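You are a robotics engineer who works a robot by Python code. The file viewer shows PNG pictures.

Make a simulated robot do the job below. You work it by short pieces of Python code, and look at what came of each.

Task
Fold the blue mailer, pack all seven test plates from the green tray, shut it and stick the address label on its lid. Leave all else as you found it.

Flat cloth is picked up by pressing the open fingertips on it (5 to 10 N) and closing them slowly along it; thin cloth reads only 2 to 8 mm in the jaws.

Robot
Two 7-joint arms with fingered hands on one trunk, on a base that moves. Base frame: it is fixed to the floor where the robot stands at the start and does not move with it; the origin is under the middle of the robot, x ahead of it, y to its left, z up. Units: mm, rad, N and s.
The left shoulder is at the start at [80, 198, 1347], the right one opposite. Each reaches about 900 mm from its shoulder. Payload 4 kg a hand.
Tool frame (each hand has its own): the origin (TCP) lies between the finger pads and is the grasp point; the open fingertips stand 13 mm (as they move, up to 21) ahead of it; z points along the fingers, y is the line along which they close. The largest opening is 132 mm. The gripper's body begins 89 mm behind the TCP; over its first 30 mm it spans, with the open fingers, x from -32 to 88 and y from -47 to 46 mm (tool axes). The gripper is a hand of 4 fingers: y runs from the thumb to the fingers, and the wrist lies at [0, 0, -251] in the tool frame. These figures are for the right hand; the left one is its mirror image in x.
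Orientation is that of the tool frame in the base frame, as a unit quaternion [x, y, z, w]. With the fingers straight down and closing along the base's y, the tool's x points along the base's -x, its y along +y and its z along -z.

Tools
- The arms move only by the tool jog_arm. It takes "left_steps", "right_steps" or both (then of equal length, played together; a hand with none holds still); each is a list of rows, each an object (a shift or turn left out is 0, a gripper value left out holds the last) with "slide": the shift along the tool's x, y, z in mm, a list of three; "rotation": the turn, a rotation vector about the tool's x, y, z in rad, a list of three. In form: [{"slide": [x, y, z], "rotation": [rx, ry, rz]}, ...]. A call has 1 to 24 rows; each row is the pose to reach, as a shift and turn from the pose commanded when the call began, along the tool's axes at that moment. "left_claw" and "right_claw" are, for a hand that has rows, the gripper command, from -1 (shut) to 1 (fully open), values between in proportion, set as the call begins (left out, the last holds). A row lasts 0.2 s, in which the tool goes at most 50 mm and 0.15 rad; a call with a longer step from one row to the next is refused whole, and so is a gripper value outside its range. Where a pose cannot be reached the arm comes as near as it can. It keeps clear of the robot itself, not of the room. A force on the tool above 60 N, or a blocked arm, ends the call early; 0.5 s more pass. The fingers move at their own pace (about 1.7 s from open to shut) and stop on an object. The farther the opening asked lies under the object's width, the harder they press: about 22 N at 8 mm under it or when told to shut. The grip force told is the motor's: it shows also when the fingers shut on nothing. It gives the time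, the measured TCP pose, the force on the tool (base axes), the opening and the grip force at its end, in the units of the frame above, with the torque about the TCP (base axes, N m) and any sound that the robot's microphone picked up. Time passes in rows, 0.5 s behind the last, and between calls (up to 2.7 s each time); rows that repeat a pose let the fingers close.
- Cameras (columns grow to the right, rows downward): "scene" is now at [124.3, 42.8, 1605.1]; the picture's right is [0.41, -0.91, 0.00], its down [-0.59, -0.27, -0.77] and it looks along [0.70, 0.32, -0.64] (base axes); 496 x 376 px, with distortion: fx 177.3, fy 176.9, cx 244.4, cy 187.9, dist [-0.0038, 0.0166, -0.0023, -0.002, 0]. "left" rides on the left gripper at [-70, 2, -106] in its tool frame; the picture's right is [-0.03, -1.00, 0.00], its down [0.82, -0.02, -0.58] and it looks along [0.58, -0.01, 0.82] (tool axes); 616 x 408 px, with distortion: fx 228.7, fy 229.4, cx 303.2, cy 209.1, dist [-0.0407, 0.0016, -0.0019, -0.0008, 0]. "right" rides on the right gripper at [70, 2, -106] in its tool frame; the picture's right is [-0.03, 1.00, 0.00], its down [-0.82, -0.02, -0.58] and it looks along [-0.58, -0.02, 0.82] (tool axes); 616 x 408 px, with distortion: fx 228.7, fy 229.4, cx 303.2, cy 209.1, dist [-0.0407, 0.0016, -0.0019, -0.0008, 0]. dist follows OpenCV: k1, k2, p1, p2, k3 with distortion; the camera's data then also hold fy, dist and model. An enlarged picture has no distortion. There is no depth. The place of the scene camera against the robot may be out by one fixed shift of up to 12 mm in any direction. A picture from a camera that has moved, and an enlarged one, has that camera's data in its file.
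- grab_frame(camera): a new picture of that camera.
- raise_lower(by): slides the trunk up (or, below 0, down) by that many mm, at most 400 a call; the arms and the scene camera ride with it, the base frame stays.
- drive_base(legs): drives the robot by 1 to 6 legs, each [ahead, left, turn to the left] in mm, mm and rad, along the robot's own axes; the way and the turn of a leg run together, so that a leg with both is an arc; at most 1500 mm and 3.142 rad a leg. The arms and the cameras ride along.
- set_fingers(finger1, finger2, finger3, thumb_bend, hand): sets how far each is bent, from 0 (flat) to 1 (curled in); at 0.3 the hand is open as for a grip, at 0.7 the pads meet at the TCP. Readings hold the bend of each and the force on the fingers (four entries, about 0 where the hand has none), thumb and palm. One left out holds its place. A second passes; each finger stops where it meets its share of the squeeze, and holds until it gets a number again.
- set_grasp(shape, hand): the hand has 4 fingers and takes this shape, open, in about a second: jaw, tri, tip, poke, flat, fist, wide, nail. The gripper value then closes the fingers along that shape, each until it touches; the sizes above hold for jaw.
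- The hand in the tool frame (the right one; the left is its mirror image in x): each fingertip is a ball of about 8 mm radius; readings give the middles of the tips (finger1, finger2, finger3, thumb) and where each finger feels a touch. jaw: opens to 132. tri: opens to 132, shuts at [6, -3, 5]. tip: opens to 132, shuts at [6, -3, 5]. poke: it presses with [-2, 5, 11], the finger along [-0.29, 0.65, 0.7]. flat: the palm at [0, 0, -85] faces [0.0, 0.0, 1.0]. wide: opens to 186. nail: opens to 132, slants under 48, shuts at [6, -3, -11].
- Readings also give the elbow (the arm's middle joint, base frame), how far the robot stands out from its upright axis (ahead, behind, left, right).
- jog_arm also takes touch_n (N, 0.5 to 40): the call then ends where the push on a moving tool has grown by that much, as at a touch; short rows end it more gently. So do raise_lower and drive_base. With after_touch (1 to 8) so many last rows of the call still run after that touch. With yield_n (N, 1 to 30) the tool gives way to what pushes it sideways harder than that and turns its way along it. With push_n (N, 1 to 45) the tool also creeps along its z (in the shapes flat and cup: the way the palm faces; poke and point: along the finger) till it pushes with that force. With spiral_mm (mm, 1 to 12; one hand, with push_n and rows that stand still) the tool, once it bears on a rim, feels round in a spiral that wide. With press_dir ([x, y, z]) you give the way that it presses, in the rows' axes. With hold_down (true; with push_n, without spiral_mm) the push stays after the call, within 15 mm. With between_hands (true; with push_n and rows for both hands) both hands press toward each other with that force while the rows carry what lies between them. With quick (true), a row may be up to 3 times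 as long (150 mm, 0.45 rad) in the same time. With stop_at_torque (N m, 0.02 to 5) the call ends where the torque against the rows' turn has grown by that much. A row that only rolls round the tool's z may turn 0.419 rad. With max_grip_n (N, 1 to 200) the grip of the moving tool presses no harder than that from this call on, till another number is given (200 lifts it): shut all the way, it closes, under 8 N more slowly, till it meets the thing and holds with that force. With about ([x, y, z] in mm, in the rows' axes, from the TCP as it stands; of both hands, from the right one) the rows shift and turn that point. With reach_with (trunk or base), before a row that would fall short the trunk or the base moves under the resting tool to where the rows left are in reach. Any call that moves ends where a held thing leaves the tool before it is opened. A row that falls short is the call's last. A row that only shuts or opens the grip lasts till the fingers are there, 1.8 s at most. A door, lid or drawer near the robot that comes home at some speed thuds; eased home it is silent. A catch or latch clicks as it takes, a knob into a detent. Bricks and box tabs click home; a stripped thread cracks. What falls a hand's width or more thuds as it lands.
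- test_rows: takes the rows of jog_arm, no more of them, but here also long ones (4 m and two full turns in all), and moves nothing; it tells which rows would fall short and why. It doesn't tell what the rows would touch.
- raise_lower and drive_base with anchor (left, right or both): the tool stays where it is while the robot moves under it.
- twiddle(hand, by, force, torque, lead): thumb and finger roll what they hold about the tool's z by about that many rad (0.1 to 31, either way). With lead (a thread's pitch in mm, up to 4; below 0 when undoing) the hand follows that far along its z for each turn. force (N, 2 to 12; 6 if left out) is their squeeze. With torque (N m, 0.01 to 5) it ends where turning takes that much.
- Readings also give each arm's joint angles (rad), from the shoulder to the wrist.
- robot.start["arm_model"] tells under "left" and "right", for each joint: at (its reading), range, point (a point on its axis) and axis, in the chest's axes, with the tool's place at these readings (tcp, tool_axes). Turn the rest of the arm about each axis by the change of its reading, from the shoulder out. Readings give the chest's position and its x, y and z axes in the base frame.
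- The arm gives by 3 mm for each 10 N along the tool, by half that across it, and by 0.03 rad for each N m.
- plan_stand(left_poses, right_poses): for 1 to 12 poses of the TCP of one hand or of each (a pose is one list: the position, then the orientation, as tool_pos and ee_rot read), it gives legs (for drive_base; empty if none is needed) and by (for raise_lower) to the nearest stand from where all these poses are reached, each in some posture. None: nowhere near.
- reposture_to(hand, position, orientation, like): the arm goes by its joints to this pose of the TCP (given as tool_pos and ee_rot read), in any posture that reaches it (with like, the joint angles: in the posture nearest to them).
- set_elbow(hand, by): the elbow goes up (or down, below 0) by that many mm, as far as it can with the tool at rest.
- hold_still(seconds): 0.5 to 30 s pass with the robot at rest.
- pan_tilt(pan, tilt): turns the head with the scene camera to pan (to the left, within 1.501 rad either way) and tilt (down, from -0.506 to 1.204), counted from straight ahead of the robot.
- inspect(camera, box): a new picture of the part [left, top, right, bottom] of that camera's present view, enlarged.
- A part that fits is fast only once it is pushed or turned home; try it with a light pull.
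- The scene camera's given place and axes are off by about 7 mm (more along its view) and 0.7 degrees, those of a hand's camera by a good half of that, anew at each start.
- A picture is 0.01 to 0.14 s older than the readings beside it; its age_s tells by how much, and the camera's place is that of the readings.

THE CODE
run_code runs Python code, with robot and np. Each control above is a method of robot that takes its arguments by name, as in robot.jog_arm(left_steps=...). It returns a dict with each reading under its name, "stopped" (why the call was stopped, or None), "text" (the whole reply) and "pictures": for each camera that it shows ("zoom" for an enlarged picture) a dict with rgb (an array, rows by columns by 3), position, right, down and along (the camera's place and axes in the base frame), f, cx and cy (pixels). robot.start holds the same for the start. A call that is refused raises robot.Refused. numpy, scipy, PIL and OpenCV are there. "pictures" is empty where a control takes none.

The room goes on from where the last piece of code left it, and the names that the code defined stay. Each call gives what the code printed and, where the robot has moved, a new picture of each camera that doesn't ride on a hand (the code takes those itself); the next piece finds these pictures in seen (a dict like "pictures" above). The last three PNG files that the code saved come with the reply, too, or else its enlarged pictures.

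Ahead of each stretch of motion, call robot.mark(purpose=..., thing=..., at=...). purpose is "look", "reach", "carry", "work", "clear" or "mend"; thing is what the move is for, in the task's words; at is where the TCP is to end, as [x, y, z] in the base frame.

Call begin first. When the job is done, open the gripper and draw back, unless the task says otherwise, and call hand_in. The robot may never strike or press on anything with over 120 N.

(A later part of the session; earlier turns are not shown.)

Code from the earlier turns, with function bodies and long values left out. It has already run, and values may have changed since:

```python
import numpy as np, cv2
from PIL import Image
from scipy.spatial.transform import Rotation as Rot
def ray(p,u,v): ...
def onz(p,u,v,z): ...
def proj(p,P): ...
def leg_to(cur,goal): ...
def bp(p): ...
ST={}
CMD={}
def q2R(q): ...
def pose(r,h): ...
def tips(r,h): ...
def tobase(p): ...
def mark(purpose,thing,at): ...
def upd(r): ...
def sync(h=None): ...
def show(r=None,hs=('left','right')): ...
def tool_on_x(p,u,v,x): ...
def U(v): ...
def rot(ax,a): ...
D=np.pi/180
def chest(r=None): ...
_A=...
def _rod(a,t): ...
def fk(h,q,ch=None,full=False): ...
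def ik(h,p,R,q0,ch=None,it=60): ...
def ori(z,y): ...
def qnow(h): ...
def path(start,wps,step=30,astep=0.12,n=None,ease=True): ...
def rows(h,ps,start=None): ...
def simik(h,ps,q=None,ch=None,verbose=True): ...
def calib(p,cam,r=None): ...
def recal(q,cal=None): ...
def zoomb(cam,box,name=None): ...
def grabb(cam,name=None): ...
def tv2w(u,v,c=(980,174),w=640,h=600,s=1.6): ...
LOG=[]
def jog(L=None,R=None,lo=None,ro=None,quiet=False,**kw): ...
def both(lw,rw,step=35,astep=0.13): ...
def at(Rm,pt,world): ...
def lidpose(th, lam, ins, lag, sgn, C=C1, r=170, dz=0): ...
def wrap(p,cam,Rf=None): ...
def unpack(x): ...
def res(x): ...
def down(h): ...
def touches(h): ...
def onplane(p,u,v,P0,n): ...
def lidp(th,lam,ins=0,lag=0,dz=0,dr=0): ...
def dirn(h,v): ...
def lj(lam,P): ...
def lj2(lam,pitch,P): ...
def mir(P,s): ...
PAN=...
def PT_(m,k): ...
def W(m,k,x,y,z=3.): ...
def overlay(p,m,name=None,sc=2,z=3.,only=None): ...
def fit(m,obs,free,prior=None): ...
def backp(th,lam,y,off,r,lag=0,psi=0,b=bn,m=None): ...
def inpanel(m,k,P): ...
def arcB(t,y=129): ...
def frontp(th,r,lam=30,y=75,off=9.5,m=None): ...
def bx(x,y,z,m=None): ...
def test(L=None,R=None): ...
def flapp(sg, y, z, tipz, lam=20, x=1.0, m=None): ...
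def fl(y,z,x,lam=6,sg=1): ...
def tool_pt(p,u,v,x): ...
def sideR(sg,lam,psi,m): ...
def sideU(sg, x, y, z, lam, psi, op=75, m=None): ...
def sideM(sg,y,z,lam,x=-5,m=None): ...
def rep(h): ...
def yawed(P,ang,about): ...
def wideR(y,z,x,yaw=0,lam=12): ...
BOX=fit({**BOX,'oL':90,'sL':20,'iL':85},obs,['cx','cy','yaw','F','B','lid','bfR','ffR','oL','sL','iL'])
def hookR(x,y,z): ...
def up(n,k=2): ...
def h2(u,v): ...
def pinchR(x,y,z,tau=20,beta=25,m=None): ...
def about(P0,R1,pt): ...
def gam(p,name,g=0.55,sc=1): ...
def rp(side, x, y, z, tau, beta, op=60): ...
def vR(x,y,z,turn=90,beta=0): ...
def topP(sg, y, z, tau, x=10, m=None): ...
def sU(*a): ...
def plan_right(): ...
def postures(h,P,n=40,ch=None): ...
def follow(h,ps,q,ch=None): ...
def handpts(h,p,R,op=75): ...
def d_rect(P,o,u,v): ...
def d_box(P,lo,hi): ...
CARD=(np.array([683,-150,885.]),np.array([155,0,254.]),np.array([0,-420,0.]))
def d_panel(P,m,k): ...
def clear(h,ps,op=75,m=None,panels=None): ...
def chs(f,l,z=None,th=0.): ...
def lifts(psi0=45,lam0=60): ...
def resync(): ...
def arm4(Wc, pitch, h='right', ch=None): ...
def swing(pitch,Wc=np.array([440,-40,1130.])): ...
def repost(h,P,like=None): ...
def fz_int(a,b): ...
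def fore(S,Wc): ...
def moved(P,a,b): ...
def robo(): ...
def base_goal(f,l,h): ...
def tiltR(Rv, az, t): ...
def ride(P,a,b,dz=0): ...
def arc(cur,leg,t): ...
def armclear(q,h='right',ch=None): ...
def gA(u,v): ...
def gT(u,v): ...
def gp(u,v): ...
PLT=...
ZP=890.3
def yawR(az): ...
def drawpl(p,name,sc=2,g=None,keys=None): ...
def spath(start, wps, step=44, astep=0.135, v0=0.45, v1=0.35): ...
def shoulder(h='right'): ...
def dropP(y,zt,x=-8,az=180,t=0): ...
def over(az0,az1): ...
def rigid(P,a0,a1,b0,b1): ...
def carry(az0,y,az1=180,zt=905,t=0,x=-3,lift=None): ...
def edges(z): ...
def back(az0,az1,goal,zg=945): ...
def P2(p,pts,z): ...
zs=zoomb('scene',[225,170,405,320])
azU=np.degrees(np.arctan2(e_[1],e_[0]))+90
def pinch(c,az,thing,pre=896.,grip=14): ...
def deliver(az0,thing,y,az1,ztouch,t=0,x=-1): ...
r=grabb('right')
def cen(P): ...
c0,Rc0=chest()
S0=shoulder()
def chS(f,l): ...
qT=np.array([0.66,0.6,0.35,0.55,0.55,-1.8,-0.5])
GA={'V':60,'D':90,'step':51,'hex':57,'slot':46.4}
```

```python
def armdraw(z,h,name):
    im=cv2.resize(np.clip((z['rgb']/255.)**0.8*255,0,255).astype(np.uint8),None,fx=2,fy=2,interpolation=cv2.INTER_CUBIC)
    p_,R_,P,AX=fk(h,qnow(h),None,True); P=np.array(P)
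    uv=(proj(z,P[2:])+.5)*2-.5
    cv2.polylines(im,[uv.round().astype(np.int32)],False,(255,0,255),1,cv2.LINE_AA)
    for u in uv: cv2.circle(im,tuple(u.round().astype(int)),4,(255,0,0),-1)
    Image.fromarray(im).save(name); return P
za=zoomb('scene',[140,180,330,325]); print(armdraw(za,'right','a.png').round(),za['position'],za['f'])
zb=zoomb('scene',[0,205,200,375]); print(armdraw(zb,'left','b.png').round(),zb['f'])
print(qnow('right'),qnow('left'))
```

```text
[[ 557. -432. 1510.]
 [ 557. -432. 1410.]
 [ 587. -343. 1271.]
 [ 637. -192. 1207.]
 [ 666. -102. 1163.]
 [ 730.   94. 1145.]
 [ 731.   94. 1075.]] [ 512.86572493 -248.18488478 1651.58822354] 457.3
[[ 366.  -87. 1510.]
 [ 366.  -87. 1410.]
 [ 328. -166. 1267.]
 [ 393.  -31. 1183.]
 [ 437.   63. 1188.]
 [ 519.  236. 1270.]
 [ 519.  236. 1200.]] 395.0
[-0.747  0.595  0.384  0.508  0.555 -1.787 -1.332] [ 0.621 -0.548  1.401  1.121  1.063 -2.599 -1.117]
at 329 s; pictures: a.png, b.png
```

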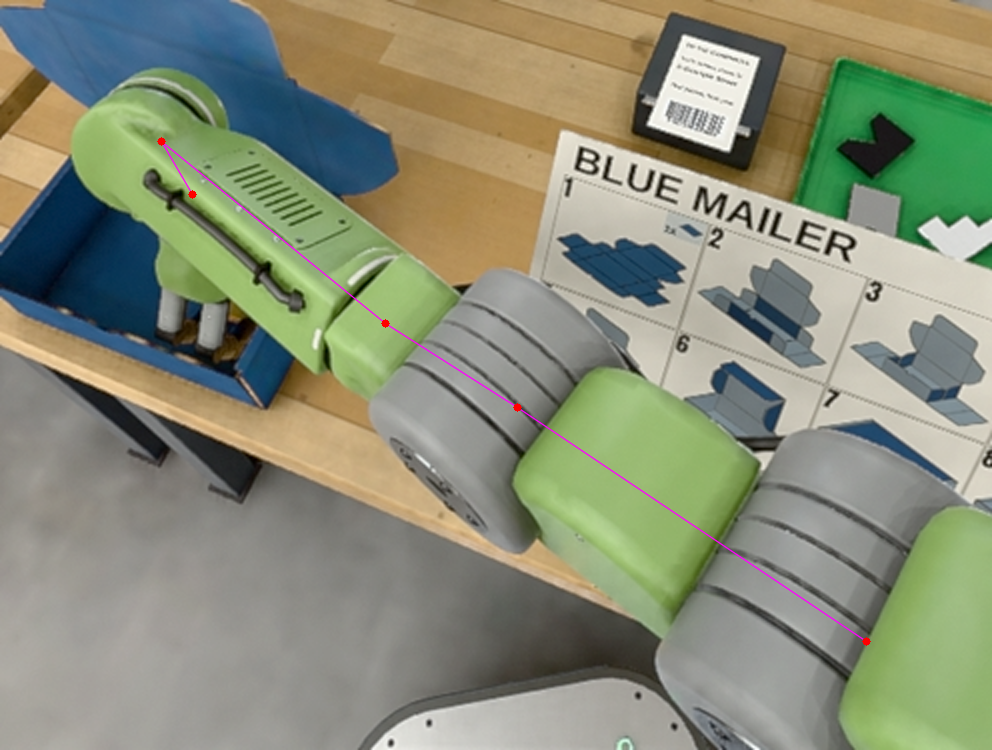

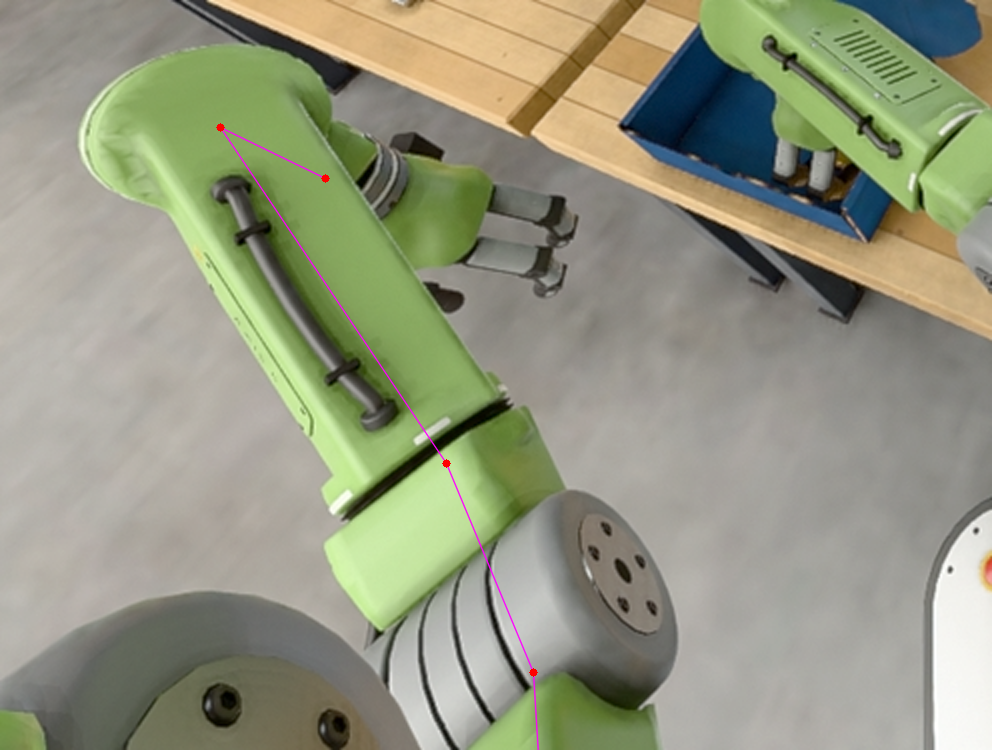

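```python
def margin(q,ch=None):
    p,R,P,AX=fk('right',q,ch,True); P=np.array(P)
    a=d_rect(np.linspace(P[4],P[5],40),*CARD).min()-44
    b=d_rect(np.linspace(P[3],P[4],20),*CARD).min()-36
    c=d_rect(np.linspace(P[3]-65*AX[3],P[3]+65*AX[3],7),*CARD).min()-52
    return round(float(min(a,b,c)))
for r_ in LOG[-24:]:
    q=np.array(r_['right_joint angles']); print(np.round(pose(r_,'right')[0]),q[1:4],margin(q,chest(r_)),r_['chest position'][2],'LEANT' if 'leant' in r_['text'] else '')
def ik4(p,R,q0,q4,ch):
    from scipy.optimize import least_squares
    rg=_A['right'][5]
    def f(v):
        q=np.insert(v,3,q4); pp,RR=fk('right',q,ch); return np.r_[pp-p,200*Rot.from_matrix(R@RR.T).as_rotvec()]
    lo=np.delete(rg[:,0],3); hi=np.delete(rg[:,1],3)
    s_=least_squares(f,np.clip(np.delete(q0,3),lo+1e-3,hi-1e-3),bounds=(lo,hi)); return np.insert(s_.x,3,q4),np.linalg.norm(s_.fun)
def chS(f,l,z=1422): return (c0+np.array([f-S0[0],l-S0[1],z-S0[2]]),Rc0)
for k,SS in {'D':[(460,-385),(450,-380),(440,-375),(430,-370),(420,-370)],'step':[(470,-385),(460,-385),(450,-380),(440,-375),(430,-370)],'hex':[(500,-390),(480,-390),(470,-385),(460,-385)],'slot':[(500,-390),(480,-390),(470,-385),(460,-385),(450,-380)],'V':[(510,-400),(500,-390)]}.items():
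    c=cen(PLT[k])
    for S_ in SS:
        ch=chS(*S_); out=[]
        for q4 in (0.6,0.45,0.3,0.15,0.05):
            q,e=ik4(np.r_[c,881],yawR(GA[k]),qT,q4,ch); out.append(f'{margin(q,ch):4d}' if e<1 else '   -')
        print(k,S_,round(np.hypot(*(c-S_))),*out)
```

```text
[1088. -637.  909.] [0.668 0.414 0.332] 34 1422.8 
[1088. -634.  883.] [0.759 0.26  0.307] 32 1422.7 
[1087. -634.  880.] [0.77  0.246 0.304] 31 1422.0 
[1087. -634.  903.] [0.67  0.407 0.325] 33 1423.2 
[1080. -579.  950.] [0.398 0.777 0.403] 30 1423.2 
[1037. -399. 1116.] [0.    1.524 0.452] 104 1422.1 
[728.  96. 900.] [0.628 0.279 0.595] 106 1421.2 
[733.  96. 885.] [0.667 0.223 0.562] 104 1421.2 
[ 735.   48. 1102.] [0.113 1.08  0.913] 126 1419.7 
[1112. -524.  947.] [0.562 0.473 0.569] 35 1422.0 
[1112. -519.  913.] [0.625 0.36  0.52 ] 30 1422.0 
[1112. -520.  897.] [0.667 0.291 0.492] 29 1422.0 
[1098. -520.  899.] [0.536 0.398 0.576] 9 1422.0 
[1113. -518.  898.] [0.667 0.293 0.494] 29 1422.0 
[1114. -517.  889.] [0.693 0.25  0.475] 29 1422.2 
[1109. -522.  892.] [0.651 0.293 0.501] 24 1422.2 
[1090. -519.  892.] [0.496 0.414 0.6  ] -1 1421.4 LEANT
[1101. -522.  893.] [0.586 0.347 0.539] 13 1421.0 LEANT
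[1102. -521.  883.] [0.609 0.311 0.524] 13 1421.9 
[1104. -522.  886.] [0.623 0.302 0.513] 16 1422.5 
[1104. -521.  903.] [0.567 0.389 0.55 ] 16 1421.1 
[ 904. -168. 1188.] [-0.314  1.682  0.929] 135 1415.1 
[733.  96. 906.] [0.579 0.421 0.518] 104 1410.1 
[733.  96. 895.] [0.595 0.384 0.508] 103 1410.1 
D (460, -385) 539  -35  -28  -19  -10   -4
D (450, -380) 549  -32  -25  -17   -7   -1
D (440, -375) 559  -28  -21  -13   -4    3
D (430, -370) 569  -21  -15   -8    2   10
D (420, -370) 579    -   -3    6    -    -
step (470, -385) 547  -31  -23  -14   -4    3
step (460, -385) 557  -26  -19  -11   -1    7
step (450, -380) 568  -19  -13   -5    6   14
step (440, -375) 579    -    1   10    -    -
step (430, -370) 590    -    -    -    -    -
hex (500, -390) 550  -28  -19   -9    2   10
hex (480, -390) 569  -15   -9    0   12   22
hex (470, -385) 580    -    -   17    -    -
hex (460, -385) 589    -    -    -    -    -
slot (500, -390) 538  -35  -28  -20  -11   -5
slot (480, -390) 556  -30  -23  -15   -6    0
slot (470, -385) 567  -23  -18  -10   -1    7
slot (460, -385) 576    -   -9   -3    9    -
slot (450, -380) 587    -    -    -    -    -
V (510, -400) 573   13   17   25   38   52
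V (500, -390) 583    -    -    -    -    -
at 329 s; pictures: none, as the robot has not moved
```

```python
def supp(z,h,q,ch,pix):
    p_,R_,P,AX=fk(h,q,ch,True); P=np.array(P); a=P[5]-P[4]; a/=np.linalg.norm(a); e1=np.array(AX[5]); e2=np.cross(a,e1)
    for u,v in pix:
        o,d=ray(z,*h2(u,v)); n=np.cross(a,d); n/=np.linalg.norm(n); s_=(o-P[4])@n
        if s_<0: n=-n; s_=-s_
        M=np.c_[a,-d,n]; t=np.linalg.solve(M,o-P[4])
        print(h,(u,v),'support',round(s_,1),'angle',round(np.degrees(np.arctan2(n@e2,n@e1))),'from wrist',round(208-t[0]))
    print(' down angle',round(np.degrees(np.arctan2(-e2[2],-e1[2]))),'a.e1',round(a@e1,2))
supp(za,'right',qnow('right'),None,[(190,257),(250,312),(300,355),(270,153),(330,197),(380,236)])
supp(zb,'left',qnow('left'),None,[(205,277),(260,375),(310,455),(370,197),(420,272),(475,357)])
r_=LOG[-8]; supp(zs,'right',np.array(r_['right_joint angles']),chest(r_),[(640,140),(632,190),(778,140),(767,200)])
```

```text
right (190, 257) support 40.3 angle 141 from wrist 82
right (250, 312) support 41.1 angle 141 from wrist 139
right (300, 355) support 40.6 angle 141 from wrist 181
right (270, 153) support 35.3 angle -48 from wrist 75
right (330, 197) support 35.7 angle -48 from wrist 130
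right (380, 236) support 35.0 angle -48 from wrist 173
 down angle 56 a.e1 0.5
left (205, 277) support 30.9 angle -95 from wrist 69
left (260, 375) support 33.2 angle -95 from wrist 124
left (310, 455) support 33.6 angle -95 from wrist 168
left (370, 197) support 30.9 angle 79 from wrist 71
left (420, 272) support 30.4 angle 79 from wrist 120
left (475, 357) support 29.3 angle 79 from wrist 173
 down angle 142 a.e1 -0.5
right (640, 140) support 44.5 angle 133 from wrist 106
right (632, 190) support 42.4 angle 132 from wrist 157
right (778, 140) support 37.4 angle -57 from wrist 85
right (767, 200) support 34.6 angle -56 from wrist 144
 down angle 56 a.e1 0.5
at 329 s; pictures: none, as the robot has not moved
```

```python
def margin(q,ch=None):
    p,R,P,AX=fk('right',q,ch,True); P=np.array(P)
    a=d_rect(np.linspace(P[4],P[5],40),*CARD).min()-40
    b=d_rect(np.linspace(P[3],P[4],20),*CARD).min()-38
    c=d_rect(np.linspace(P[3]-65*AX[3],P[3]+65*AX[3],7),*CARD).min()-52
    return round(float(min(a,b,c)))
for k,SS in {'V':[(517,-295),(520,-285)],'hex':[(517,-295),(520,-285),(513,-297)],'slot':[(517,-295),(520,-285),(513,-297)],'step':[(512,-195),(540,-150),(575,-105)],'D':[(460,-198),(500,-115),(540,-55)]}.items():
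    c=cen(PLT[k])
    for S_ in SS:
        ch=chS(*S_); out=[]
        for q4 in (0.6,0.5,0.4,0.3,0.15,0.05):
            q,e=ik4(np.r_[c,881],yawR(GA[k]),qT,q4,ch); out.append(f'{margin(q,ch):4d}' if e<1 else '   -')
        print(k,S_,round(np.hypot(*(c-S_))),*out)
for k in ('wR','tuck','lid'): 
    Rb,tb=PT_(BOX,k); print(k,(np.c_[PAN[k],np.zeros(len(PAN[k]))]@Rb.T+tb).round().tolist() if np.ndim(PAN[k])==2 and np.shape(PAN[k])[1]==2 else PAN[k])
```

```text
V (517, -295) 575   25   24   28   34   48   63
V (520, -285) 574   24   23   27   33   47   64
hex (517, -295) 571   -5   -2    3   10   23   33
hex (520, -285) 573    0    1    6   13   26   38
hex (513, -297) 574    1    1    6   13   26   40
slot (517, -295) 574   -4   -6   -2    4   14   26
slot (520, -285) 578    -    2    6   10   21    -
slot (513, -297) 576    -   -1    1    6   19    -
step (512, -195) 574   -1   -1    4   10   22   36
step (540, -150) 574    5    3    7   14   27   41
step (575, -105) 575    9    7   12   18   32   46
D (460, -198) 576   -4   -4    0    5   17    -
D (500, -115) 575   -1   -2    2    8   20   32
D (540, -55) 575    3    1    5   12   24   37
Traceback (most recent call last):
  File "code193", line 15, in <module>
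    Rb,tb=PT_(BOX,k); print(k,(np.c_[PAN[k],np.zeros(len(PAN[k]))]@Rb.T+tb).round().tolist() if np.ndim(PAN[k])==2 and np.shape(PAN[k])[1]==2 else PAN[k])
                                                                                                ~~~~~~~^^^^^^^^
ValueError: setting an array element with a sequence. The requested array has an inhomogeneous shape after 1 dimensions. The detected shape was (4,) + inhomogeneous part.
at 329 s; pictures: none, as the robot has not moved
```

```python
def awayT(p,az,t,S): return (np.array(p,float),tiltR(yawR(az),np.degrees(np.arctan2(p[1]-S[1],p[0]-S[0])),t))
def way(c,az0,y,az1,zt,S,x=-1):
    # from above the tray, behind the card, round its left edge, in front of the tuck, down into the box
    a=lambda k: az0+k*(az1-az0); d=bx(x,y,0); d[2]=zt
    c=np.array(c[:2],float); m=np.array([1000,-250.])
    w=[awayT([*(c+0.06*(m-c)),950],a(0.03),0,S),
       awayT([*(c+0.55*(m-c)),1040],a(0.35),0,S),
       awayT([975,-180,1105],a(0.7),3,S),
       awayT([880,-72,1145],a(0.95),9,S),
       awayT([775,0,1135],a(1),11,S),
       awayT([735,d[1]-45,1075],a(1),5,S),
       awayT([d[0],d[1]-4,990],a(1),0,S),
       awayT([d[0],d[1],zt+45],a(1),0,S),
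       awayT(d,a(1),0,S)]
    return w
def chk(ps,q,ch,op=40):
    e,Q=follow('right',ps,q,ch); cl=clear('right',ps,op)
    dd=min((d_box(*[handpts('right',p,R,op)[0]],[1000,-290,880],[1125,-160,960])-handpts('right',p,R,op)[1]).min() for p,R in ps)
    print('n',len(ps),'err',round(e,1),'arm',[margin(q_,ch) for q_ in Q][:14],'disp',round(dd),{k:v[:2] for k,v in cl.items() if v[0]<40})
    print('  min',Q.min(0).round(2),'max',Q.max(0).round(2)); return e,Q
for k,S_,y in (('V',(517,-295),8),('hex',(517,-295),68),('slot',(517,-295),8),('step',(485,-260),60),('D',(455,-220),8)):
    ch=chS(*S_); c=cen(PLT[k]); q,e=ik4(np.r_[c,903],yawR(GA[k]),qT,0.4 if k=='V' else 0.1,ch)
    ps=spath((np.r_[c,903],yawR(GA[k])),way(c,GA[k],y,0,897,S_),step=42,astep=0.125)
    print(k); chk(ps,q,ch)
```

```text
V
n 25 err 0.1 arm [29, 33, 40, 48, 60, 72, 84, 97, 112, 128, 137, 147, 158, 170] disp 42 {'base': (1, 24), 'bench': (4, 24), 'tuck': (12, 16), 'F': (15, 23), 'B': (17, 23), 'lid': (17, 23), 'sL': (31, 24), 'iL': (31, 24), 'wR': (31, 15), 'oL': (35, 24), 'card': (39, 11)}
  min [-0.63 -0.55  0.3   0.44  0.55 -2.72 -0.67] max [ 0.68  0.73  1.66  1.11  1.17 -1.77  2.07]
hex
n 29 err 0.2 arm [41, 54, 66, 76, 85, 94, 103, 111, 118, 118, 122, 126, 130, 139] disp 88 {'base': (1, 28), 'bench': (4, 28), 'tuck': (10, 19), 'F': (15, 27), 'iL': (15, 27), 'sL': (16, 27), 'B': (17, 27), 'lid': (17, 27), 'ffL': (20, 27), 'bfL': (20, 27), 'oL': (21, 28), 'wL': (25, 27), 'wR': (29, 18)}
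  min [-0.67 -0.56  0.26  0.03  0.47 -2.73 -0.99] max [ 0.98  0.72  1.66  1.11  1.18 -1.59  2.08]
slot
n 29 err 0.2 arm [34, 48, 62, 72, 80, 88, 97, 105, 111, 110, 113, 118, 124, 129] disp 95 {'base': (1, 28), 'bench': (4, 28), 'tuck': (13, 20), 'F': (15, 27), 'B': (17, 27), 'lid': (17, 27), 'wR': (30, 20), 'sL': (31, 28), 'iL': (31, 28), 'oL': (35, 28)}
  min [-0.63 -0.57  0.53  0.03  0.46 -2.73 -0.97] max [ 1.14  0.74  1.66  1.12  1.18 -1.57  2.07]
step
n 27 err 0.2 arm [35, 53, 69, 82, 94, 105, 115, 124, 133, 142, 142, 148, 156, 167] disp 75 {'base': (1, 26), 'bench': (4, 26), 'tuck': (10, 17), 'F': (15, 25), 'B': (17, 25), 'lid': (17, 25), 'sL': (18, 26), 'oL': (19, 26), 'iL': (21, 26), 'ffL': (28, 25), 'bfL': (28, 25), 'wL': (31, 25), 'wR': (31, 17)}
  min [-0.59 -0.57  0.46  0.03  0.48 -2.72 -0.8 ] max [ 0.9   0.7   1.66  1.11  1.17 -1.6   1.99]
D
n 26 err 0.2 arm [34, 53, 69, 82, 94, 105, 115, 124, 133, 142, 153, 158, 164, 173] disp 47 {'base': (1, 25), 'bench': (4, 25), 'tuck': (14, 17), 'F': (15, 24), 'B': (17, 24), 'lid': (17, 24), 'wR': (29, 17), 'sL': (31, 25), 'iL': (31, 25), 'oL': (35, 25)}
  min [-0.44 -0.58  0.52  0.03  0.47 -2.7  -1.41] max [ 0.82  0.75  1.66  1.12  1.15 -1.58  1.87]
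at 329 s; pictures: none, as the robot has not moved
```

```python
def way(c,az0,y,az1,zt,S,x=-1):
    a=lambda k: az0+k*(az1-az0); d=bx(x,y,0); d[2]=zt
    c=np.array(c[:2],float); m=np.array([1000,-250.])
    w=[awayT([*(c+0.06*(m-c)),950],a(0.03),0,S),
       awayT([*(c+0.55*(m-c)),1040],a(0.35),0,S),
       awayT([975,-180,1105],a(0.7),3,S),
       awayT([875,-76,1148],a(0.95),9,S),
       awayT([762,-18,1135],a(1),11,S),
       awayT([727,d[1]-50,1075],a(1),5,S),
       awayT([d[0]-1,d[1]-4,990],a(1),0,S),
       awayT([d[0],d[1],zt+45],a(1),0,S),
       awayT(d,a(1),0,S)]
    return w
sync('right'); p0,R0=CMD['right']; S=shoulder()
w=[(p0+np.array([0,0,50.]),R0),(p0+np.array([-1,-3,100.]),R0),awayT([727,48,1075],172,5,S)]
ps=[CMD['right']]*2+spath(CMD['right'],w,step=44,v0=0.35,v1=0.5)
print(clear('right',ps,48))
mark('clear','brass U test plate',ps[-1][0])
jog(R=ps,ro=48)
f0,l0,h0=robo(); S=shoulder()
goal=base_goal(f0+517-S[0],l0-295-S[1],h0); leg=leg_to(ST['robot x, y, heading'],goal); print(leg)
mark('reach','black V test plate',[1083,-398,881])
upd(robot.drive_base(legs=[leg],anchor='right')); sync(); show(); print(robo(),shoulder())
```

```text
{'base': (-1, 1, 12), 'bench': (2, 1, 12), 'F': (15, 0, 14), 'B': (17, 1, 2), 'lid': (17, 2, 2), 'sR': (17, 1, 16), 'oR': (18, 1, 16), 'iR': (19, 2, 10), 'ffR': (24, 0, 14), 'bfR': (24, 1, 10), 'wR': (28, 2, 10), 'tuck': (30, 6, 2)}
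t 331.6 stopped: None
right p [ 724.5   47.5 1075.1] z [ 0.03  0.08 -1.  ] y [-0.99  0.14 -0.02] F [-0.2  0.3  0.3] open 48.7 grip 0.0 ff [0.1, 0.0, 0.1, 0.1, 0.0, 0.0]
  | right joints allow a turn about the tool's z of: [4.014, -2.443] | stops so far: 1
[33.66978890006045, 141.06997109193475, 0.0]
t 335.1 stopped: None
left p [ 477.7  379.9 1018. ] z [ 0. -0. -1.] y [ 0.5  -0.87  0.  ] F [-0.2 -0.4  0. ] open 49.8 grip 0.1 ff [0.0, 0.0, 0.1, 0.0, 0.0, 0.0]
right p [ 721.9   52.3 1075.3] z [ 0.03  0.08 -1.  ] y [-0.99  0.14 -0.02] F [ 0.4  0.  -0.3] open 48.7 grip 0.1 ff [0.1, 0.0, 0.1, 0.0, 0.1, 0.0]
  | stops so far: 1
(np.float64(351.4652747337767), np.float64(-156.97557343838824), 0.51) [ 516.9820948  -289.92876476 1407.98134965]
at 335 s; pictures: scene
```

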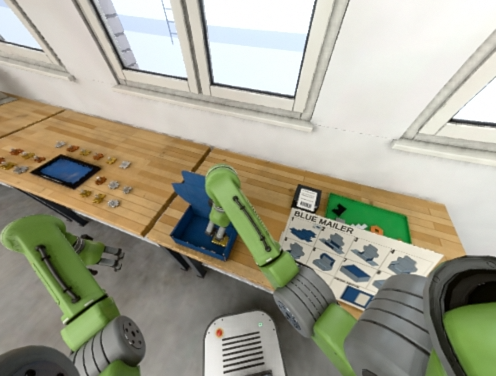

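```python
def wayback(c,az_box,az,S,zg=932,y=8,first=0):
    w=way(c,az,y,az_box,897,S)[::-1]
    w=w[first:-1]+[(np.array([c[0],c[1],zg],float),yawR(az))]
    return w
S=shoulder(); cV=np.array([1084,-395.5])
w=wayback(cV,165,60,S,first=4)
ps=spath(CMD['right'],w,step=46,astep=0.135,v0=0.5,v1=0.35)
e,Q=chk(ps,qnow('right'),None,58); print([margin(q) for q in Q][-8:])
if e<2 and test(R=ps):
    mark('reach','black V test plate',[1084,-395.5,881])
    jog(R=ps,ro=58)
    r=grabb('right'); drawpl(r,'a.png'); print(margin(qnow('right')),chest()[0])
    zz=zoomb('right',[235,95,375,215]); gam(zz,'b.png',0.5,2)
```

```text
n 20 err 8.4 arm [180, 184, 187, 180, 162, 148, 130, 109, 92, 79, 69, 60, 53, 46] disp 33 {'tuck': (36, 0), 'wR': (36, 1), 'bench': (39, 19)}
  min [-0.48 -0.66  0.36  0.47  0.59 -2.86 -0.94] max [ 0.69  0.7   1.66  1.26  1.3  -1.86 -0.64]
[53, 46, 40, 33, 28, 25, 25, 26]
at 335 s; pictures: none, as the robot has not moved
```

```python
def errs(ps,q,ch=None):
    o=[]
    for p,R in ps:
        q,e,a=ik('right',p,R,q,ch); o.append(round(e+200*a))
    return o
print(errs(ps,qnow('right')),qnow('right'))
test(R=ps)
def way(c,az0,y,az1,zt,S,x=-1):
    a=lambda k: az0+k*(az1-az0); d=bx(x,y,0); d[2]=zt
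    c=np.array(c[:2],float); m=np.array([1000,-250.])
    w=[awayT([*(c+0.06*(m-c)),950],a(0.03),0,S),
       awayT([*(c+0.55*(m-c)),1040],a(0.35),0,S),
       awayT([975,-180,1105],a(0.7),5,S),
       awayT([875,-76,1146],a(0.95),14,S),
       awayT([762,-15,1130],a(1),15,S),
       awayT([728,d[1]-46,1072],a(1),6,S),
       awayT([d[0]-1,d[1]-4,990],a(1),0,S),
       awayT([d[0],d[1],zt+45],a(1),0,S),
       awayT(d,a(1),0,S)]
    return w
w=wayback(cV,165,60,S,first=4)
ps=spath(CMD['right'],w,step=46,astep=0.135,v0=0.5,v1=0.35)
e,Q=chk(ps,qnow('right'),None,58); print(errs(ps,qnow('right'))); test(R=ps)
```

```text
[0, 0, 3, 8, 6, 0, 0, 0, 0, 0, 0, 0, 0, 0, 0, 0, 0, 0, 0, 0] [-0.511 -0.461  1.566  0.958  1.096 -2.613 -0.899]
right hand would fall short: row 4, 5 (row 4: joint 3, 6 at its end (1 is at the shoulder); short by 46.0 mm and 0.035 rad; another posture of the arm reaches the last pose; with reach_with the robot looks for a place from which the rows are in reach)
n 20 err 0.3 arm [179, 187, 192, 183, 164, 146, 129, 110, 94, 83, 73, 65, 58, 52] disp 33 {'wR': (33, 1), 'tuck': (36, 0), 'bench': (39, 19)}
  min [-0.48 -0.72  0.41  0.4   0.58 -2.72 -1.07] max [ 0.69  0.7   1.66  1.33  1.17 -1.83 -0.65]
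[0, 0, 0, 0, 0, 0, 0, 0, 0, 0, 0, 0, 0, 0, 0, 0, 0, 0, 0, 0]
every row is in reach
at 335 s; pictures: scene
```

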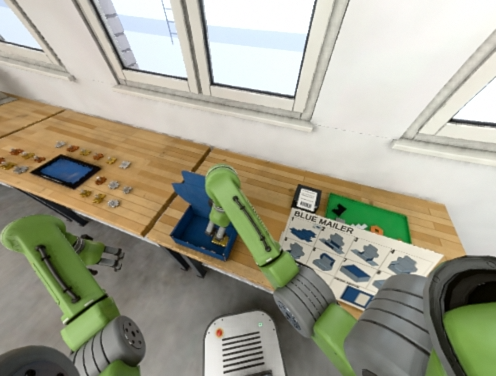

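```python
mark('reach','black V test plate',[1084,-395.5,881])
jog(R=ps,ro=58)
r=grabb('right'); drawpl(r,'a.png'); print(margin(qnow('right')),chest()[0],qnow('right'))
zz=zoomb('right',[235,95,375,215]); gam(zz,'b.png',0.5,2)
```

```text
t 340.2 stopped: None
right p [1085.5 -397.   929.4] z [ 0.  0. -1.] y [0.5  0.87 0.  ] F [ 0.2 -0.1  0.3] open 57.2 grip 0.1 ff [0.1, 0.0, 0.1, 0.1, 0.0, 0.1]
  | right joints allow a turn about the tool's z of: [3.665, -2.443] | stops so far: 1
32 [ 354.35006503 -157.64489023 1407.1       ] [ 0.693  0.668  0.501  0.323  0.562 -1.796 -0.67 ]
at 340 s; pictures: scene, a.png, b.png
```

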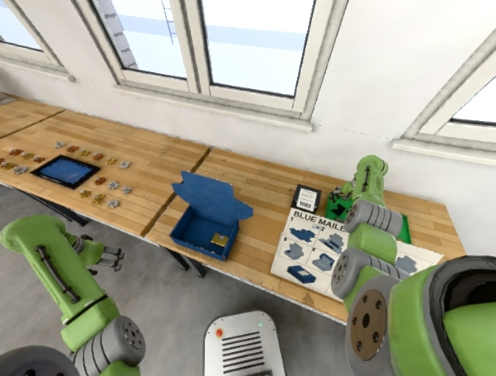

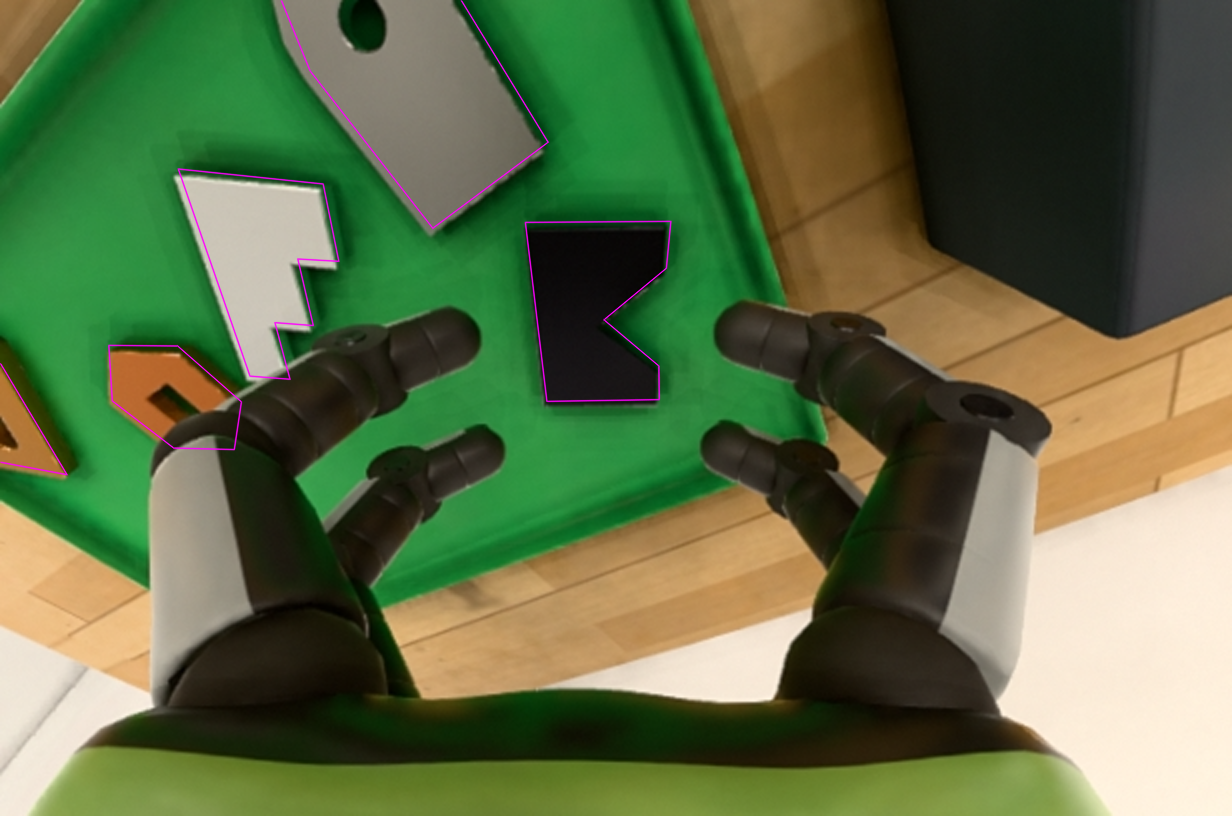

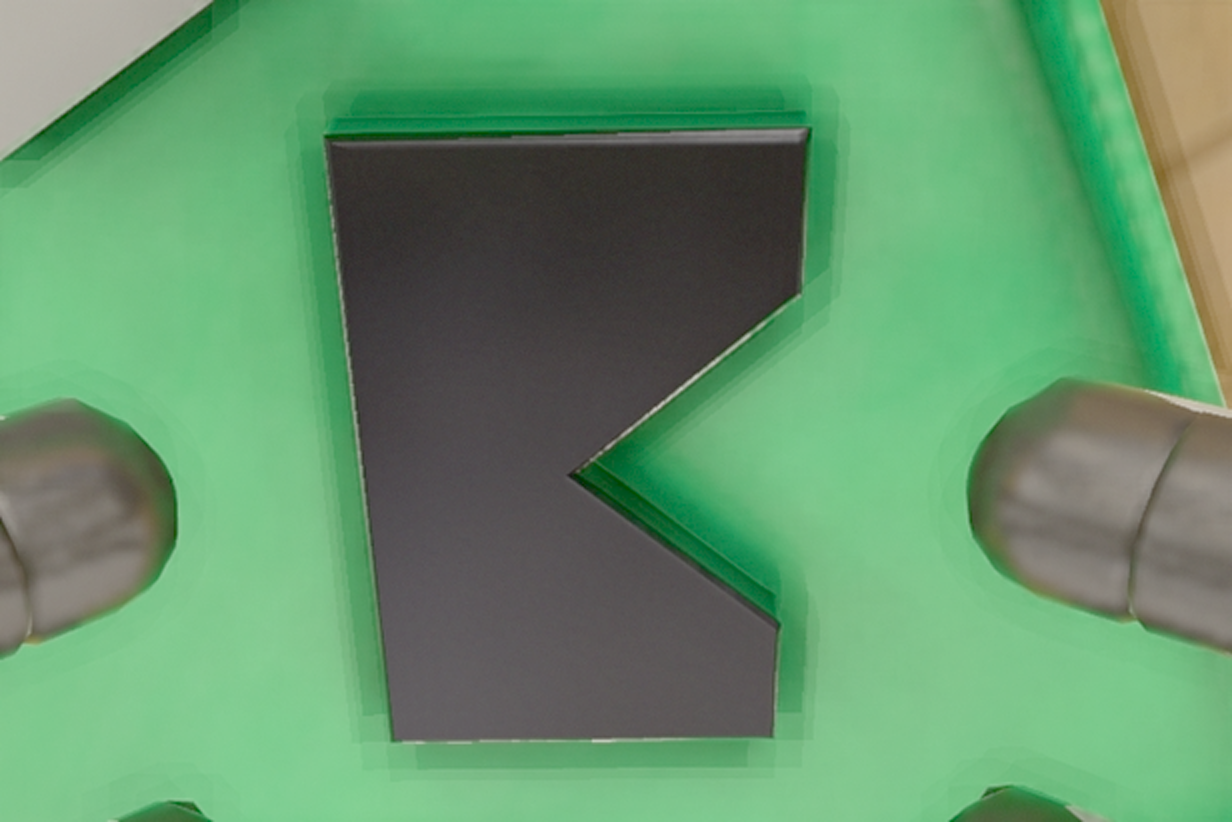

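```python
Vo=P2(zz,[(773,737),(391,741),(325,135),(810,127),(801,293),(568,475),(780,626)],ZP); print(Vo.round(1))
p,R=pose(ST,'right'); print(((np.c_[Vo,np.full(7,ZP)]-p)@R)[:,:2].round(1))
wl=P2(zz,[(1100,0),(1222,400)],896); print('rim outer',wl.round(1),((np.c_[wl,[896,896]]-p)@R)[:,:2].round(1))
wl=P2(zz,[(1065,0),(1187,390)],896); print('rim inner',wl.round(1),((np.c_[wl,[896,896]]-p)@R)[:,:2].round(1))
PLT['V']=Vo
```

```text
[[1125.9 -395.2]
 [1103.3 -433.4]
 [1046.  -399.3]
 [1068.5 -361.2]
 [1081.6 -368.8]
 [1085.8 -398.1]
 [1113.2 -387.7]]
[[-34.   21.6]
 [-33.5 -22.7]
 [ 33.1 -21.9]
 [ 32.8  22.4]
 [ 17.6  22.3]
 [ -0.8  -0.9]
 [-19.3  21.8]]
rim outer [[1070.7 -335.8]
 [1110.1 -338.4]] [[43.5 45.5]
 [ 8.1 62.9]]
rim inner [[1069.2 -338.3]
 [1107.4 -341. ]] [[43.6 42.5]
 [ 9.1 59.4]]
at 340 s; pictures: none, as the robot has not moved
```

```python
def drag(c,az,half,dist,sg,thing,zt=890.):
    # draw the plate by dist along -sg*(closing direction); the tips on the sg side pull
    u=sg*np.array([np.cos(az*D),np.sin(az*D)]); Rg=yawR(az)
    a=c-(37-half-9.5)*u; b=c-(37-5-half+dist)*u
    mark('reach',thing,[*a,zt])
    jog(R=path(CMD['right'],[(np.r_[a,904],Rg)],step=14),quiet=True)
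    err=np.r_[a,904]-pose(ST,'right')[0]; q=qnow('right')
    m=[margin(ik('right',np.r_[v,zt],Rg,q,None)[0]) for v in (a,b)]; print('err',err.round(1),'margin',m)
    if min(m)<10: return False
    r_=jog(R=path(CMD['right'],[(np.r_[a,zt]+0.5*err,Rg)],step=5,ease=False),touch_n=3)
    if pose(ST,'right')[0][2]>zt+3.5: print('too high'); return False
    mark('work',thing,[*b,zt])
    jog(R=path(CMD['right'],[(np.r_[b,CMD['right'][0][2]],Rg)],step=5),touch_n=6)
    return True
cV=(Vo[0]+Vo[1]+Vo[2]+Vo[3])/4; cV=cV+((Vo[4]+Vo[6])/2-cV)@R[:2,0]*R[:2,0]; print(cV)
drag(cV,59.5,22.2,13,1,'black V test plate')
r=grabb('right'); zz=zoomb('right',[205,105,365,255]); gam(zz,'b.png',0.5,2)
```

```text
[1086.27499502 -397.48866031]
err [-2.7  0.4  1.4] margin [24, 15]
t 343.3 stopped: None
right p [1082.2 -402.2  888.7] z [-0.  0. -1.] y [0.51 0.86 0.  ] F [0.2 0.2 0. ] open 57.8 grip 0.1 ff [0.1, 0.0, 0.0, 0.1, 0.0, 0.1]
  | right joints allow a turn about the tool's z of: [3.665, -2.269] | stops so far: 1
t 344.6 stopped: None
right p [1075.4 -417.6  889.9] z [-0.  0. -1.] y [0.51 0.86 0.  ] F [0.  0.3 1.8] open 57.8 grip 0.0 ff [0.4, 0.2, 0.0, 0.0, 0.3, 0.0]
  | right_touch: [-, -, -, [20.1, -35.2, 6.0]] | right joints allow a turn about the tool's z of: [3.84, -2.269] | stops so far: 1
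at 345 s; pictures: scene, b.png
```

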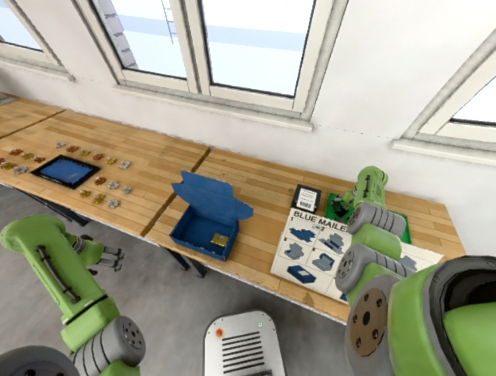

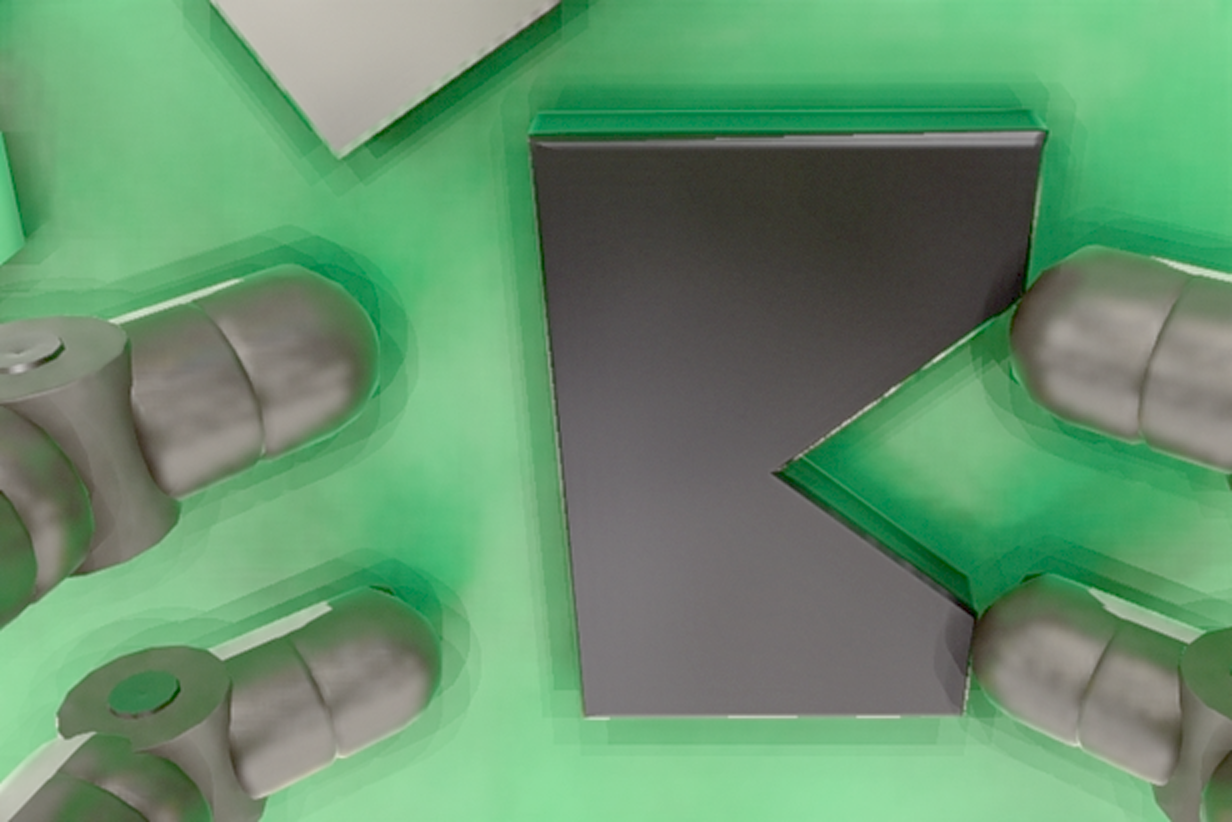

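```python
Vo=P2(zz,[(963,714),(584,717),(529,135),(1047,130),(1025,302),(773,473),(974,619)],ZP)
p,R=pose(ST,'right'); print(((np.c_[Vo,np.full(7,ZP)]-p)@R)[:,:2].round(1)); PLT['V']=Vo
for (u,v),t in zip([(1105,342),(1048,652),(362,662),(283,362)],np.array(ST['right_fingertips'])[[0,1,2,3]]):
    print(((onz(zz,*h2(u,v),p[2]-t[2])-p)@R).round(1),t)
cV=(Vo[0]+Vo[1]+Vo[2]+Vo[3])/4; cV=cV+((Vo[4]+Vo[6])/2-cV)@R[:2,0]*R[:2,0]; print(cV,((np.r_[cV,ZP]-p)@R).round(1))
e_=Vo[2]-Vo[1]+Vo[3]-Vo[0]; azV=np.degrees(np.arctan2(e_[1],e_[0]))-90; print(azV)
```

```text
[[-32.5  32.2]
 [-32.  -12. ]
 [ 34.8 -11.1]
 [ 34.2  33.4]
 [ 18.5  33.3]
 [  0.6  10. ]
 [-18.6  32.2]]
[15.9 40.3 -3.7] [17.7 36.9 -3.8]
[-20.2  39.7  -4.3] [-17.9  37.3  -4.3]
[-20.  -35.   -4.3] [-18.4 -36.6  -4.2]
[ 15.7 -35.6  -3.9] [ 17.6 -37.   -3.9]
[1080.85299029 -408.51842603] [-0.  10.6 -0.4]
58.4928420122028
at 345 s; pictures: none, as the robot has not moved
```

```python
COR=np.array([2.0,-1.8,0])
cV2=cV+(R@COR)[:2]
def pinch(c,az,thing,pre=896.,grip=14,op=48):
    Rg=yawR(az); g=np.array([c[0],c[1],pre])
    mark('reach',thing,[c[0],c[1],881])
    ps=path(CMD['right'],[(g,Rg)],step=14,astep=0.06); ps=ps+[ps[-1]]*max(0,2-len(ps))
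    jog(R=ps,ro=op,quiet=True)
    err=g-pose(ST,'right')[0]; m=margin(ik('right',np.r_[c,881],Rg,qnow('right'),None)[0]); print('err',err.round(1),'op',ST['right_opening'],'margin',m)
    if m<8: return False
    g2=np.array([c[0]+0.4*err[0],c[1]+0.4*err[1],878.])
    jog(R=path(CMD['right'],[(g2,Rg)],step=6,ease=False),touch_n=3.0)
    if pose(ST,'right')[0][2]>884.5 or 'leant' in ST['text']: print('too high'); return False
    return True
def shutlift(thing,grip=14):
    Rg=CMD['right'][1]
    jog(R=[CMD['right']]*5,ro=0,max_grip_n=grip,push_n=3)
    sync('right'); p0,R0=CMD['right']
    mark('carry',thing,p0+np.array([0,0,22.]))
    jog(R=[(p0+np.array([0,0,dz]),Rg) for dz in (4,10,17,22.)])
if pinch(cV2,azV,'black V test plate',pre=892.):
    d=(np.r_[cV2,0]-pose(ST,'right')[0])@pose(ST,'right')[1]; print('off',d[:2].round(1))
    if abs(d[0])<1.8: shutlift('black V test plate')
z1=zoomb('right',[230,110,370,260]); gam(z1,'a.png',0.5,1)
```

```text
err [-2.2  0.6  1.2] op 50.8 margin 17
t 346.7 stopped: stopped in row 3 (right hand): the force on the tool changed by as much as was asked; the commanded pose now lies on the row's line, as far along as the tool got
right p [1079.  -410.1  882.3] z [-0.  0. -1.] y [ 0.52  0.85 -0.  ] F [-0.1  0.3  0.2] open 48.5 grip 0.1 ff [0.0, 0.0, 0.2, 0.0, 0.1, 0.0]
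  | right joints allow a turn about the tool's z of: [3.665, -2.269] | stops so far: 1 | stopped in row 3 (right hand): the force on the tool changed by as much as was asked; the commanded pose now lies on the row's line, as far along as the tool got
off [-2.3  0.6]
at 347 s; pictures: scene, a.png
```

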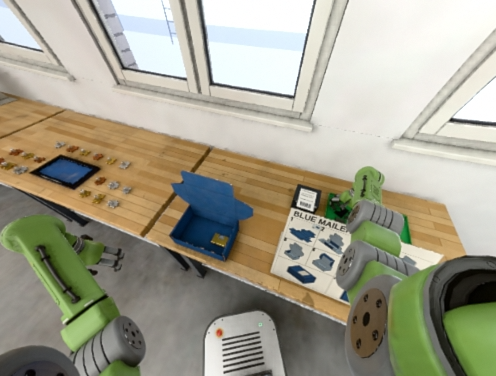

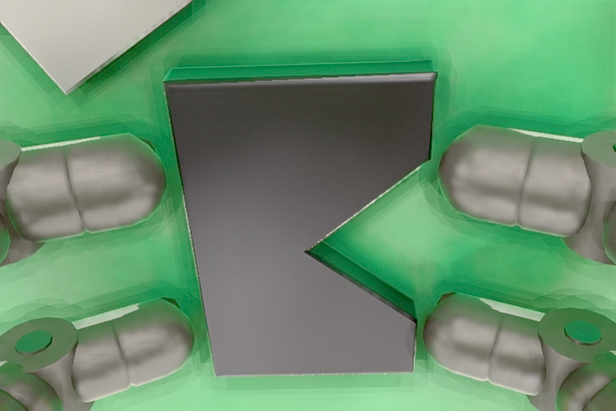

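```python
p,R=pose(ST,'right')
cs=[(onz(z1,u,v,ZP)-p)@R for u,v in [(431,160),(417,321)]]; bs=[(onz(z1,u,v,p[2]+11)-p)@R for u,v in [(487,174),(467,335)]]
print(np.round(cs,1),np.round(bs,1)); dx=(cs[0][0]+cs[1][0]-bs[0][0]-bs[1][0])/2; print(dx)
if abs(dx)<1.6: shutlift('black V test plate')
z1=zoomb('right',[230,110,370,260]); gam(z1,'a.png',0.5,1)
```

```text
[[ 19.8  24.4  -7.9]
 [-16.8  24.3  -8.1]] [[ 18.3  33.7 -10.9]
 [-18.2  34.3 -11.1]]
1.4449736772320652
t 348.8 stopped: None
right p [1079.  -410.2  882.4] z [-0.  0. -1.] y [0.52 0.85 0.  ] F [-0.1 -0.3  3.5] open 38.5 grip 14.4 ff [10.3, 10.9, 9.7, 0.0, 11.6, 0.0]
  | left_mean force: [0.09, 0.02, 0.21] | right_mean force: [0.08, -0.28, 3.55] | right_touch: [[21.9, 22.3, -7.1], [-19.2, 21.2, -9.5], [-18.3, -21.5, -8.6], [18.0, -21.8, -7.8]] | right joints allow a turn about the tool's z of: [3.665, -2.269] | stops so far: 1
t 349.9 stopped: None
right p [1079.6 -408.7  901.1] z [-0.  0. -1.] y [ 0.52  0.85 -0.  ] F [ 0.7 -0.8 -1.5] open 37.7 grip 13.9 ff [9.2, 10.0, 9.2, 0.0, 10.2, 0.0]
  | right_touch: [[21.9, 21.7, -4.1], [-18.9, 21.9, -3.5], [-18.0, -22.2, -3.9], [18.3, -21.3, -3.9]] | right joints allow a turn about the tool's z of: [3.665, -2.269] | stops so far: 1
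at 350 s; pictures: scene, a.png
```

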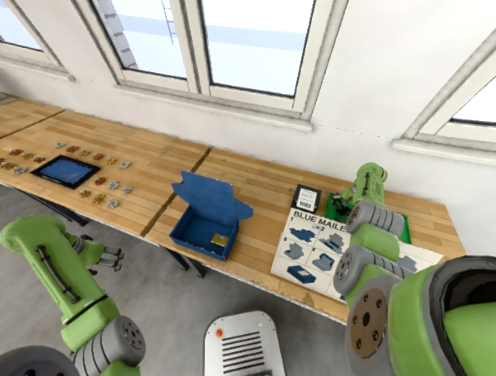

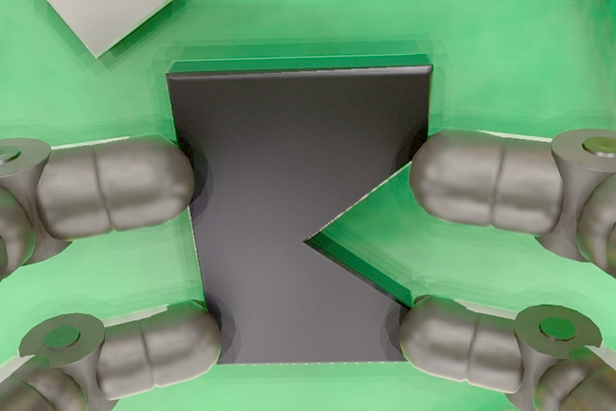

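```python
def deliver(az0,thing,y,az1,ztouch,x=-1):
    p0=CMD['right'][0]; S=shoulder()
    w=way(p0,az0,y,az1,ztouch+11,S,x)
    ps=spath(CMD['right'],w,step=42,astep=0.125,v0=0.4,v1=0.3)
    e,Q=chk(ps,qnow('right'),None,38)
    if e>2 or min(margin(q) for q in Q)<8 or not test(R=ps): print('not run'); return False
    mark('carry',thing,w[-1][0]-np.array([0,0,11.]))
    r_=jog(R=ps)
    if r_['stopped'] or min(ST['right_finger forces'][:3])<2: return False
    d=w[-1]; err=d[0]-pose(ST,'right')[0]; print('err',err.round(1))
    jog(R=path(CMD['right'],[(d[0]+np.array([0,0,-18.]),d[1])],step=5,ease=False),touch_n=2.0)
    return True
ok=deliver(azV,'black V test plate',9,0,885)
r=grabb('right'); gam(r,'a.png',0.6,2)
```

```text
n 25 err 0.1 arm [25, 34, 45, 57, 70, 83, 96, 110, 113, 119, 129, 143, 158, 173] disp 50 {'base': (0, 24), 'bench': (3, 24), 'F': (15, 23), 'B': (17, 23), 'lid': (17, 23), 'tuck': (29, 16), 'sL': (29, 24), 'iL': (29, 24), 'oL': (34, 24), 'card': (35, 11)}
  min [-0.63 -0.69  0.48  0.25  0.54 -2.72 -0.67] max [ 0.71  0.67  1.66  1.32  1.17 -1.76  2.11]
every row is in reach
t 356.9 stopped: None
right p [733.7 170.1 899.3] z [ 0.  0. -1.] y [ 1. -0.  0.] F [ 0.2 -0.5 -0.4] open 36.8 grip 13.6 ff [8.8, 10.0, 8.6, 0.0, 10.2, 0.0]
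  | right_touch: [[21.7, 22.6, -3.4], [-20.0, 22.3, -3.5], [-22.9, -21.8, -4.1], [18.3, -21.7, -3.6]] | right joints allow a turn about the tool's z of: [1.222, -4.887] | stops so far: 1
err [-0.7 -1.1 -3.3]
t 358.4 stopped: stopped in row 5 (right hand): the force on the tool changed by as much as was asked; the commanded pose now lies on the row's line, as far along as the tool got
right p [732.6 170.2 884.2] z [-0. -0. -1.] y [ 1. -0. -0.] F [-0.7 -0.1 -0.4] open 36.8 grip 13.9 ff [9.2, 10.2, 9.1, 0.0, 10.4, 0.0]
  | right_touch: [[22.7, 22.7, -4.1], [-20.6, 23.0, -3.5], [-23.2, -21.2, -4.6], [18.3, -21.6, -4.2]] | right joints allow a turn about the tool's z of: [1.396, -4.712] | stops so far: 1 | stopped in row 5 (right hand): the force on the tool changed by as much as was asked; the commanded pose now lies on the row's line, as far along as the tool got
at 358 s; pictures: scene, a.png
```

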